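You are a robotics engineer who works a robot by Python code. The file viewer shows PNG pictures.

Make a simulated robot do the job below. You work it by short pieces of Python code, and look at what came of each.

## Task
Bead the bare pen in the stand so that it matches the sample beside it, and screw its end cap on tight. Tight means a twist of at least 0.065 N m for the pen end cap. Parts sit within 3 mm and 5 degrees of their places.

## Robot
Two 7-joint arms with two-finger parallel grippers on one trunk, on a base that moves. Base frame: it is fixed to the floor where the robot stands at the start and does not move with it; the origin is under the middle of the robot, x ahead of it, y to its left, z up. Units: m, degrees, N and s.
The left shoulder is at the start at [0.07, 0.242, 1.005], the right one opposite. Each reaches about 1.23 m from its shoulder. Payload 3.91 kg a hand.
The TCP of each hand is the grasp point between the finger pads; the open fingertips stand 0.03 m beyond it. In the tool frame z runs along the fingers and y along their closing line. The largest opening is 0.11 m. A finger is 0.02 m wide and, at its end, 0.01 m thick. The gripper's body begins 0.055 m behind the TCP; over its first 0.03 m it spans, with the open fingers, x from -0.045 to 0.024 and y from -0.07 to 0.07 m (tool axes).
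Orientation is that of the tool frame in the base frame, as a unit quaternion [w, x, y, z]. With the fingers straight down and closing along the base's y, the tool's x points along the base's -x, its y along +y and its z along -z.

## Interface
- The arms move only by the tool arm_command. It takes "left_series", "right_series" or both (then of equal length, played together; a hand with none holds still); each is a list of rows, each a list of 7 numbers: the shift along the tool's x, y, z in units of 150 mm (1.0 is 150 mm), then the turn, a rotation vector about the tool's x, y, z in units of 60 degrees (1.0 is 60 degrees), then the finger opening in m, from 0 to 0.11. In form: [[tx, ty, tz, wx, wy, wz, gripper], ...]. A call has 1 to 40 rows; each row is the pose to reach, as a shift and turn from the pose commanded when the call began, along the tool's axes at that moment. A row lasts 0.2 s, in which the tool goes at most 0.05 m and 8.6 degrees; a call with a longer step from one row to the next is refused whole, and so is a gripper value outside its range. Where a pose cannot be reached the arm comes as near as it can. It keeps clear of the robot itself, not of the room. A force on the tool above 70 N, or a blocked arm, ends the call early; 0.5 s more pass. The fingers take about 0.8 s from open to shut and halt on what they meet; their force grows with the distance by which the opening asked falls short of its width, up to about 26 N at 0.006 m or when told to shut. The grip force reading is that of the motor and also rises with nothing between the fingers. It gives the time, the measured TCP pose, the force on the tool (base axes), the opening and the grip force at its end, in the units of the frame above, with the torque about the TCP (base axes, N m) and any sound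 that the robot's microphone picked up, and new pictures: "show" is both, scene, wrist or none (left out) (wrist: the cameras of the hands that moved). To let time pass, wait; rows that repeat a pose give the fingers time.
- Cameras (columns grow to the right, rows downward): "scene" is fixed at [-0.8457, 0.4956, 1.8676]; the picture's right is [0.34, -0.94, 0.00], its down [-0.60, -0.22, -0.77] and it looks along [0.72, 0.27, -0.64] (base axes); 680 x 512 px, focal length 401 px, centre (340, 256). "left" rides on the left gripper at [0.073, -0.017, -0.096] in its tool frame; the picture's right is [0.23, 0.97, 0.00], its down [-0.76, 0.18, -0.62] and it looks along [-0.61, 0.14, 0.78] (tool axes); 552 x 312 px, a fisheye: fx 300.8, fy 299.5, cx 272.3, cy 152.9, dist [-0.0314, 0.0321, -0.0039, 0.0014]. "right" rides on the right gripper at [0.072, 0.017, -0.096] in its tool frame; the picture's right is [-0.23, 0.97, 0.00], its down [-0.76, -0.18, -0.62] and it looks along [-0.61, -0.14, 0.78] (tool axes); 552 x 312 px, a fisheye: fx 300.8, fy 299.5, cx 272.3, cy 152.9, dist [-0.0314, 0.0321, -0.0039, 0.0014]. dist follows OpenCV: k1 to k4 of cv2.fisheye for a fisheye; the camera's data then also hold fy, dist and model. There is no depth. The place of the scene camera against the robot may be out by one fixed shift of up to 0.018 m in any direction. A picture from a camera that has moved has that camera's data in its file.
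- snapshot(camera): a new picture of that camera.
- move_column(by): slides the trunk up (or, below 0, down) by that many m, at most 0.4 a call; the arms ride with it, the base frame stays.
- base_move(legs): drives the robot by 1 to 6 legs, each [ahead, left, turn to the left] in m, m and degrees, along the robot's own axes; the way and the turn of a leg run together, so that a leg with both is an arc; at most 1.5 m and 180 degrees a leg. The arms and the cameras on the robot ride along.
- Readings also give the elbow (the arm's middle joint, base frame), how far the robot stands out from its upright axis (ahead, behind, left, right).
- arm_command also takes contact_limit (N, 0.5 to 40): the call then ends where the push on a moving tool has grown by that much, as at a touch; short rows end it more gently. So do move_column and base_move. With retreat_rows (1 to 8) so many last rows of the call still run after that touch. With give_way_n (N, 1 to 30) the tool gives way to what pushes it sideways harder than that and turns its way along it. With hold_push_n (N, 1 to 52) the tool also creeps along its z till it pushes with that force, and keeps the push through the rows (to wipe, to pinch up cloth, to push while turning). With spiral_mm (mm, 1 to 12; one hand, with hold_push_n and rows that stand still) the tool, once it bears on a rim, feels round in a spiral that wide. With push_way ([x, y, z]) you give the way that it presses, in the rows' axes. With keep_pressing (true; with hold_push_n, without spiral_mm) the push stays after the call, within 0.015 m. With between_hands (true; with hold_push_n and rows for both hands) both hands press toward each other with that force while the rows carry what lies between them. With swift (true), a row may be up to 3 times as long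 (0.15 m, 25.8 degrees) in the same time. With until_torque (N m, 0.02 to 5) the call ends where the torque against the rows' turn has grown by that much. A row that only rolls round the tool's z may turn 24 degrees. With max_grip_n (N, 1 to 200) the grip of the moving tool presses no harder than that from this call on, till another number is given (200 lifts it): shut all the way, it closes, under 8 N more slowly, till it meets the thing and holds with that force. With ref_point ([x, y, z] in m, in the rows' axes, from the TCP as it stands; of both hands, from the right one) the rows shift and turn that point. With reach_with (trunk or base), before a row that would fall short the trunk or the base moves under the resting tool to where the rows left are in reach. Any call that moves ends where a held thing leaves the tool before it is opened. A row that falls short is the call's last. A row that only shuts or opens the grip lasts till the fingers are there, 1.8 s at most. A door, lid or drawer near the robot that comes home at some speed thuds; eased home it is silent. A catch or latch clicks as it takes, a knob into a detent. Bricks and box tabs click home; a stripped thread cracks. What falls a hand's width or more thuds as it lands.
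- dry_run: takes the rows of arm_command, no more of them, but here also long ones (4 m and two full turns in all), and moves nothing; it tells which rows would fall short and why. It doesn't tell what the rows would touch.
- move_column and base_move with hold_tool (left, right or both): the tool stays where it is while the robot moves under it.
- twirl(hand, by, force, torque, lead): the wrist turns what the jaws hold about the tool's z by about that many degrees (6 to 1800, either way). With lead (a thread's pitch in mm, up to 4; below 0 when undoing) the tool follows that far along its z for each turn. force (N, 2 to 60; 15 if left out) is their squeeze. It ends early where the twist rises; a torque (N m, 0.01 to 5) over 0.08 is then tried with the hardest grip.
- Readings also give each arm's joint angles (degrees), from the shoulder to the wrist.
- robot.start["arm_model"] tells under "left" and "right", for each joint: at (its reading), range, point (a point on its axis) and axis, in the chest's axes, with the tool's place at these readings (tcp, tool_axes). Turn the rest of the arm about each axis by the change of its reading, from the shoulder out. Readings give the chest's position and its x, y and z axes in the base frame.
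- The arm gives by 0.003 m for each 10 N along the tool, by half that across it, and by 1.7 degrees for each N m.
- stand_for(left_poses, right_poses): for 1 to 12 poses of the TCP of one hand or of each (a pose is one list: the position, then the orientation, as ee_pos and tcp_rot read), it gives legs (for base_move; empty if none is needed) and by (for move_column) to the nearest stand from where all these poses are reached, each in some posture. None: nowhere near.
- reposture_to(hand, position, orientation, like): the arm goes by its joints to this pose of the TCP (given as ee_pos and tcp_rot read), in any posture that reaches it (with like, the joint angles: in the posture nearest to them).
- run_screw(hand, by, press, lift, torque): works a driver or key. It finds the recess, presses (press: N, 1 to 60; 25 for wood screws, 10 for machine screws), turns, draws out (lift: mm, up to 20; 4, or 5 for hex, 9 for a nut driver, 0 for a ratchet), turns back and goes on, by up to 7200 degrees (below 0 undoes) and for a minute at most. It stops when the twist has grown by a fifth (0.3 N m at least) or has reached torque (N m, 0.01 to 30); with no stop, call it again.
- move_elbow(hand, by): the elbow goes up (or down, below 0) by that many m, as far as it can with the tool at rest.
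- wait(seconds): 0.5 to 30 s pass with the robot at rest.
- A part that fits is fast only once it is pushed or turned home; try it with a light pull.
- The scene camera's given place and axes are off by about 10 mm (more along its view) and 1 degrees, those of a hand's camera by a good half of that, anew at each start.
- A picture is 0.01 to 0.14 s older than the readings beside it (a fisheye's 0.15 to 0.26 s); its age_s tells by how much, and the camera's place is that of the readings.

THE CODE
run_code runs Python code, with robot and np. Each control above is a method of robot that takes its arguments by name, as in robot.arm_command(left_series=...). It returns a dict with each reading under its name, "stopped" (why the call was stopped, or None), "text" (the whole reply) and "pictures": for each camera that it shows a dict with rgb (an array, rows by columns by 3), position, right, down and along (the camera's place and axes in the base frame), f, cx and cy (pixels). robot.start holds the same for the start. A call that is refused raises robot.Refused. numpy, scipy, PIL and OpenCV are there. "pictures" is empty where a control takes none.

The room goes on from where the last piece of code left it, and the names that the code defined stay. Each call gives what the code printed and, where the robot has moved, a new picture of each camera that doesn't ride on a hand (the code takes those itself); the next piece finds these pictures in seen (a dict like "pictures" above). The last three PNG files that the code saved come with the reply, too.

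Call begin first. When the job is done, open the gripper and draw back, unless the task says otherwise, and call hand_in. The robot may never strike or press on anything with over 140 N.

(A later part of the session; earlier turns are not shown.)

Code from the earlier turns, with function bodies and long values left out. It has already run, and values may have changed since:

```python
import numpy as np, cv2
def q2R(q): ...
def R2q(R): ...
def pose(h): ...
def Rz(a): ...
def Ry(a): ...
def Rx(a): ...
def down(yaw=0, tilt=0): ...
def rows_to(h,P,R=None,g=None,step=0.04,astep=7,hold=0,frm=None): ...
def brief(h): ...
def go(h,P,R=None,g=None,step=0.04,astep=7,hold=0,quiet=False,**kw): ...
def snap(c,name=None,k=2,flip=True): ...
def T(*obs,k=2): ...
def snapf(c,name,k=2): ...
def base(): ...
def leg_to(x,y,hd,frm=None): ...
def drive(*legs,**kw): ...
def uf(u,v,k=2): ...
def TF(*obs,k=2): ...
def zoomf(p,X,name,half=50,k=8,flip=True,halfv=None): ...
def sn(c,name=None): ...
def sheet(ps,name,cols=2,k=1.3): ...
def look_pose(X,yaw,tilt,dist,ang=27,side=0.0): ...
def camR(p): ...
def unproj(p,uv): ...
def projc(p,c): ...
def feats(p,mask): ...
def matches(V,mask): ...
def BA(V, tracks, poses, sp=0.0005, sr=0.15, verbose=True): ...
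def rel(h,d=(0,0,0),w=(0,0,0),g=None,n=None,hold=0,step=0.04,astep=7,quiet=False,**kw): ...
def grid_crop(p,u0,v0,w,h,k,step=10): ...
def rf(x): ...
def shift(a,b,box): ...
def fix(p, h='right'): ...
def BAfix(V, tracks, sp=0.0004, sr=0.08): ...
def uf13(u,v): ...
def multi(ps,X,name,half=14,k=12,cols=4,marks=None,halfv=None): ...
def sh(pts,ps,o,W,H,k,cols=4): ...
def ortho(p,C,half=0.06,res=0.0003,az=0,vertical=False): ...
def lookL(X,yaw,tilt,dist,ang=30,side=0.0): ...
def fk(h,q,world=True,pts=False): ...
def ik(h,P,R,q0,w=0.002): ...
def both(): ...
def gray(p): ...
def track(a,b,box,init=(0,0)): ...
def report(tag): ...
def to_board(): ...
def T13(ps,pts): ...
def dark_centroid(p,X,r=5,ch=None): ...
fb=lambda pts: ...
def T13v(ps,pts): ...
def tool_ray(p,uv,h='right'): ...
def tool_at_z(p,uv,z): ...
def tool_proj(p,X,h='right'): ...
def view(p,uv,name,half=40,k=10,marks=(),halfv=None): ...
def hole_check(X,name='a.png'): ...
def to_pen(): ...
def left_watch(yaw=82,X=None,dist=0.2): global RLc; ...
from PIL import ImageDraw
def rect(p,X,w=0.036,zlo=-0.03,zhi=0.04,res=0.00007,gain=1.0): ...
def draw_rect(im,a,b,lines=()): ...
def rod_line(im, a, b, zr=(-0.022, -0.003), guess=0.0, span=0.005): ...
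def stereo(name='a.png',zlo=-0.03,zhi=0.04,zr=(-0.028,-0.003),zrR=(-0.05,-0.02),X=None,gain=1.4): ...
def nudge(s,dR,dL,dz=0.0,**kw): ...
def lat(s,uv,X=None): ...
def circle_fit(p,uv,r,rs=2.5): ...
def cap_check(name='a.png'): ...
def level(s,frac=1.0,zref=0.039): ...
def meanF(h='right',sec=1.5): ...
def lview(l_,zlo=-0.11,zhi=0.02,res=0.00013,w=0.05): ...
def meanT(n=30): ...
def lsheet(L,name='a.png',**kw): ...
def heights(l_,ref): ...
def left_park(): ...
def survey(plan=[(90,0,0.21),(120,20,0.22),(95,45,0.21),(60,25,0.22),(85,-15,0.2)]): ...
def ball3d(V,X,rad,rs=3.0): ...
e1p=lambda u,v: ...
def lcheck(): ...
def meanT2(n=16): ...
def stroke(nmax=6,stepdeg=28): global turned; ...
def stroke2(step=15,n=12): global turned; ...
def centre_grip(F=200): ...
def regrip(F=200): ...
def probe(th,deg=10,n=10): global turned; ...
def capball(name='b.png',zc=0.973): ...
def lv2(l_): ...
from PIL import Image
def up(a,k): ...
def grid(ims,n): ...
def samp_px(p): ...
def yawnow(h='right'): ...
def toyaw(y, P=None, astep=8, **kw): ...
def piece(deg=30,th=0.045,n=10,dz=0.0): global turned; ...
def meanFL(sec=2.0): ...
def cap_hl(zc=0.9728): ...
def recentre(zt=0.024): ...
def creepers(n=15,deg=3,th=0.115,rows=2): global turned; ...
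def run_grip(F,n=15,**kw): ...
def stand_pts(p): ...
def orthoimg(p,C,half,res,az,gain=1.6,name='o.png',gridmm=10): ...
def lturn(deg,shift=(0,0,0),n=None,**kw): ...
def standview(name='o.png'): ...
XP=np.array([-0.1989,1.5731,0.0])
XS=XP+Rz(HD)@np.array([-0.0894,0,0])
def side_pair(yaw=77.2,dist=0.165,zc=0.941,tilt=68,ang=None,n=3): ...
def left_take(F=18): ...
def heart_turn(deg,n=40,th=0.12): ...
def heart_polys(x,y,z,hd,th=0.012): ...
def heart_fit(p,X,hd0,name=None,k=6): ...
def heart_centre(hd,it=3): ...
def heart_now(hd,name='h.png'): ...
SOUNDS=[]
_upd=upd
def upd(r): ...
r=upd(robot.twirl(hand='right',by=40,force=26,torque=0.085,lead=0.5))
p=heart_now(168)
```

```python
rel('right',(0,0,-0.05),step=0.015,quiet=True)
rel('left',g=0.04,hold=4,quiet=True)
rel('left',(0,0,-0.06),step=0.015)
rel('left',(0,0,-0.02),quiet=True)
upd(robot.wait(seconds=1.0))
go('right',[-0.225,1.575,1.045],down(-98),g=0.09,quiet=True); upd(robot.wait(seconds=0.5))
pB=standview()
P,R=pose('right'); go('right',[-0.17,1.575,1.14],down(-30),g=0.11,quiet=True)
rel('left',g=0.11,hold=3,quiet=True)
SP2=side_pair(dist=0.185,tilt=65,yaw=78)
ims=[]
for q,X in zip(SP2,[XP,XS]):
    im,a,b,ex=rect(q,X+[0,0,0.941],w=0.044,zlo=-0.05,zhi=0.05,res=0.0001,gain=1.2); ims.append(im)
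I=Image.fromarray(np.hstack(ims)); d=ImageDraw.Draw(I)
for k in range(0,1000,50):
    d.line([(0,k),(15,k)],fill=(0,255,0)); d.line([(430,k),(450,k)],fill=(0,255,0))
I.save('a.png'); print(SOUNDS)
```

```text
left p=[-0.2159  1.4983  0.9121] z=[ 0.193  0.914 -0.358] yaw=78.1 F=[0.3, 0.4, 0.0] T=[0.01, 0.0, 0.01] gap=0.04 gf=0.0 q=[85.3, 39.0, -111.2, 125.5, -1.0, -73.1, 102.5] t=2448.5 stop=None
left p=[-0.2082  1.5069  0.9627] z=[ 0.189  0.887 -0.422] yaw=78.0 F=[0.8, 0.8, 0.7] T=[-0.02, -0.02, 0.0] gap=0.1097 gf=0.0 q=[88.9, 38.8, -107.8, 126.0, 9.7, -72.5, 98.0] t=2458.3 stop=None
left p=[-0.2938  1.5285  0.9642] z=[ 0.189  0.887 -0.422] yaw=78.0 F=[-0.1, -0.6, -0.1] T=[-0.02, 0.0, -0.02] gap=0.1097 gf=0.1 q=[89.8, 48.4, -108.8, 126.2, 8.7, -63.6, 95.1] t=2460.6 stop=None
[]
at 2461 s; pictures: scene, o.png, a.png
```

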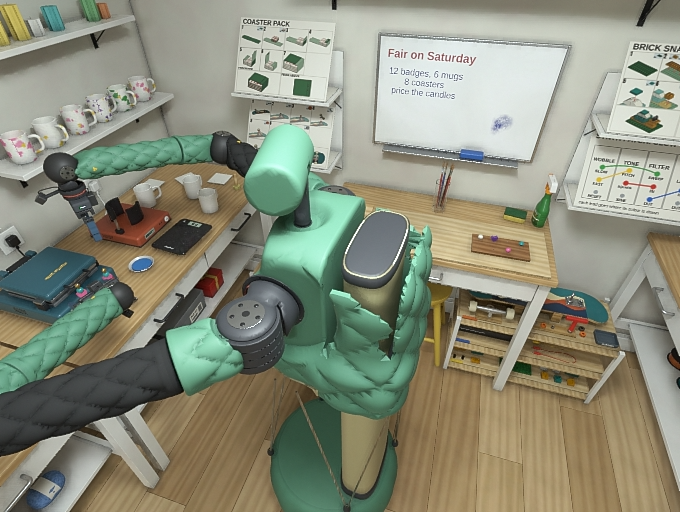

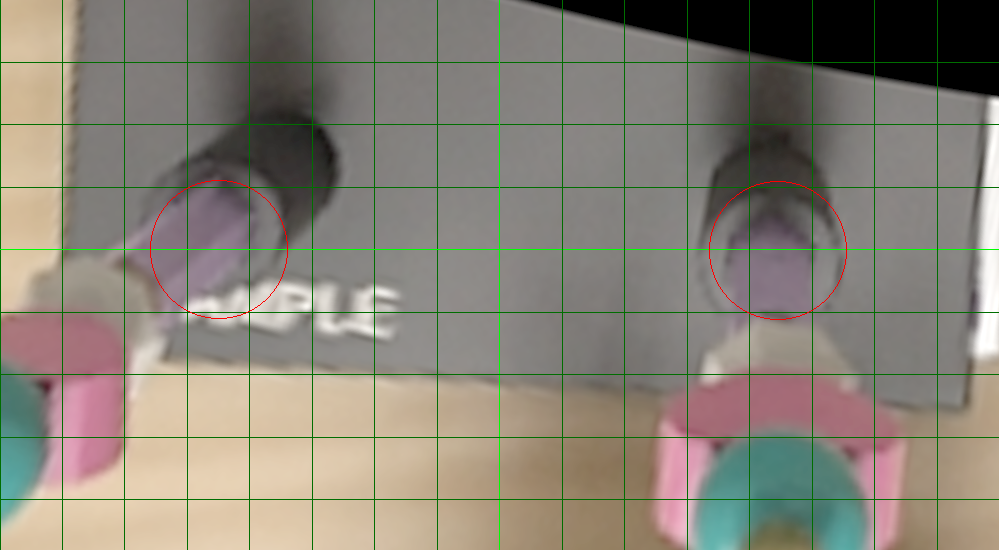

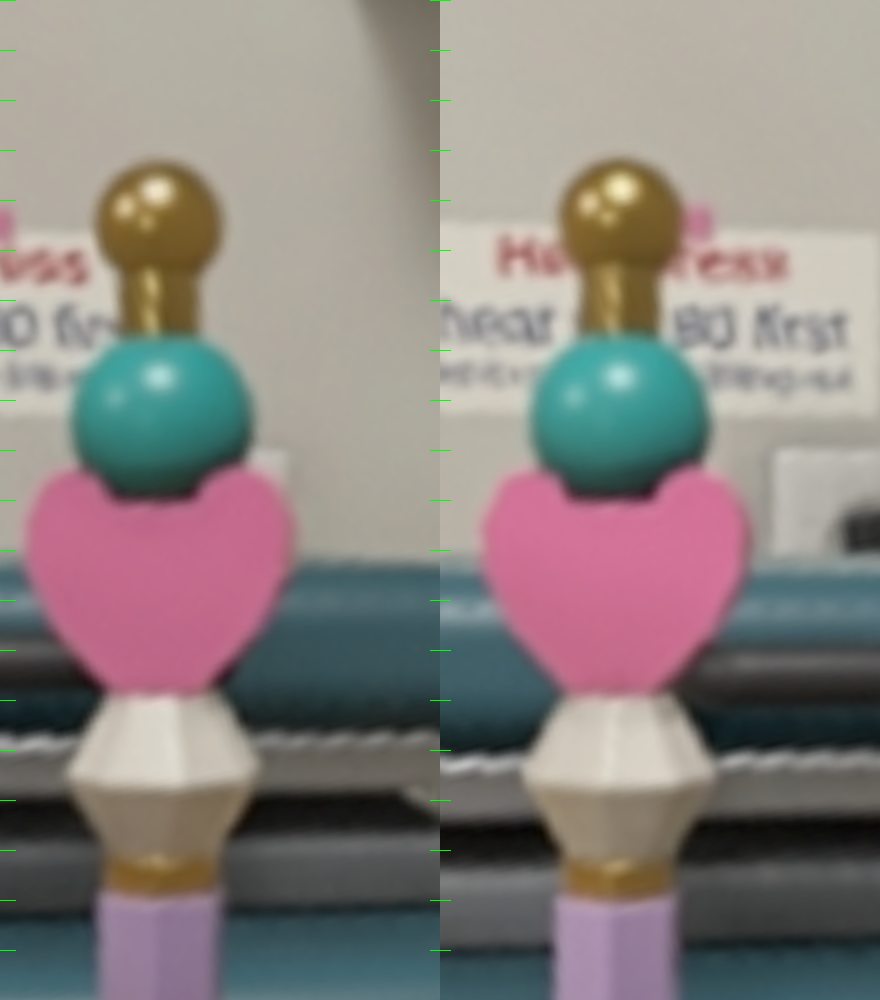

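```python
P,R=pose('left'); go('left',P-0.05*R[:,2],R,g=0.11,quiet=True)
P,R=pose('left'); go('left',P+[-0.06,-0.06,0.10],R,g=0.11)
go('right',[-0.15,1.47,1.17],down(20),g=0.11,quiet=True)
go('right',[-0.16,1.43,1.12],down(100,35),g=0.11)
upd(robot.wait(seconds=3.0))
pr=snap('right'); Image.fromarray(up(pr['rgb'],2)).save('r.png')
print(brief('left')); print(brief('right')); print(SOUNDS)
```

```text
left p=[-0.3645  1.4219  1.0851] z=[ 0.189  0.887 -0.422] yaw=78.0 F=[0.0, -0.8, -0.1] T=[0.0, 0.03, 0.01] gap=0.1097 gf=0.2 q=[101.7, 62.5, -107.5, 142.5, 20.9, -66.0, 88.4] t=2462.7 stop=None
right p=[-0.1591  1.4288  1.121 ] z=[-0.105  0.565 -0.819] yaw=100.3 F=[0.6, 0.7, -0.2] T=[0.0, 0.01, 0.0] gap=0.1099 gf=0.1 q=[97.6, 36.3, -88.5, 128.3, -116.6, 86.0, -97.2] t=2467.6 stop=None
left p=[-0.3642  1.4225  1.0853] z=[ 0.189  0.887 -0.422] yaw=78.0 F=[0.5, 0.2, 0.9] T=[-0.01, -0.01, 0.06] gap=0.1097 gf=0.1 q=[101.1, 62.5, -107.7, 142.3, 20.0, -65.9, 88.7] t=2470.6 stop=None
right p=[-0.159   1.4289  1.1208] z=[-0.102  0.563 -0.82 ] yaw=100.2 F=[0.1, -0.2, 0.1] T=[-0.02, -0.03, -0.03] gap=0.1099 gf=0.1 q=[97.6, 36.3, -88.4, 128.3, -116.5, 86.1, -97.1] t=2470.6 stop=None
[]
at 2471 s; pictures: scene, r.png
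```

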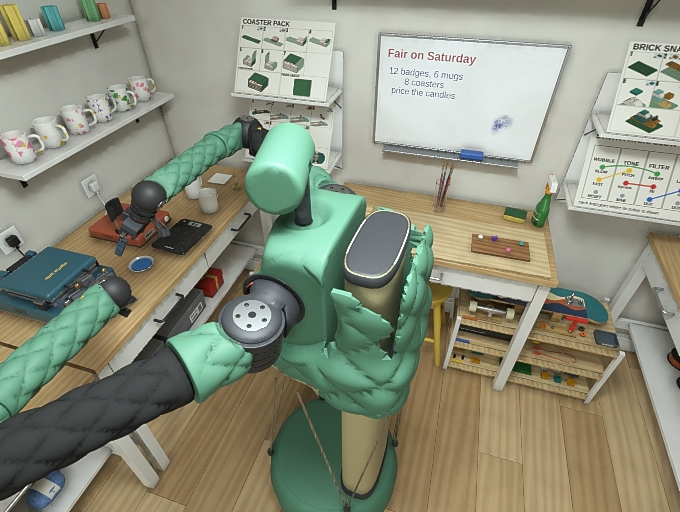

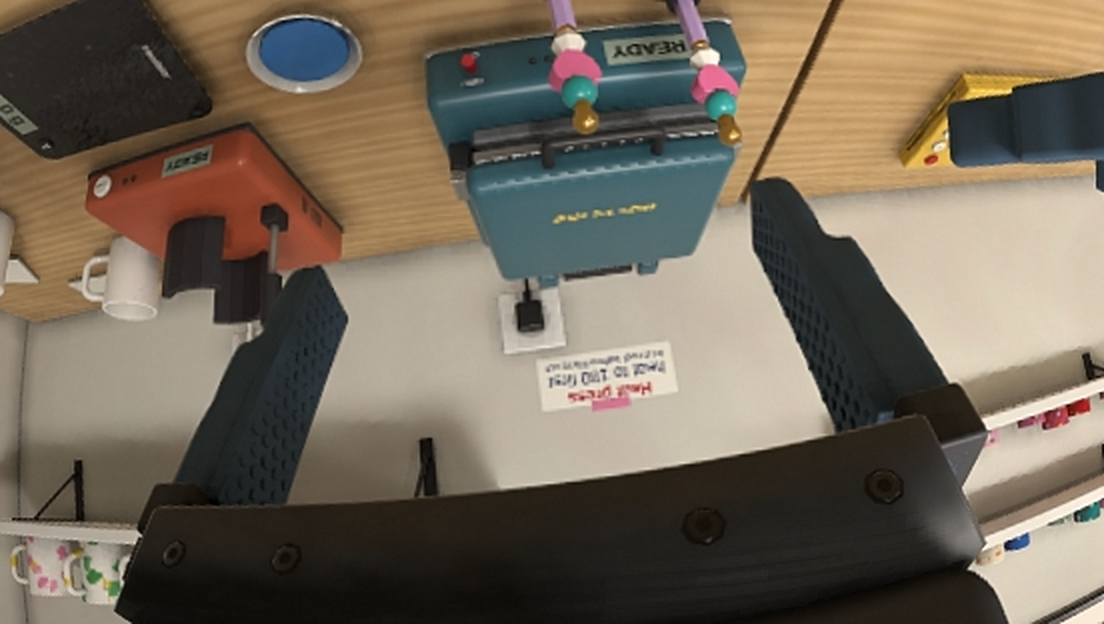

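Request:
hand_in()

```text
Handed in.
```

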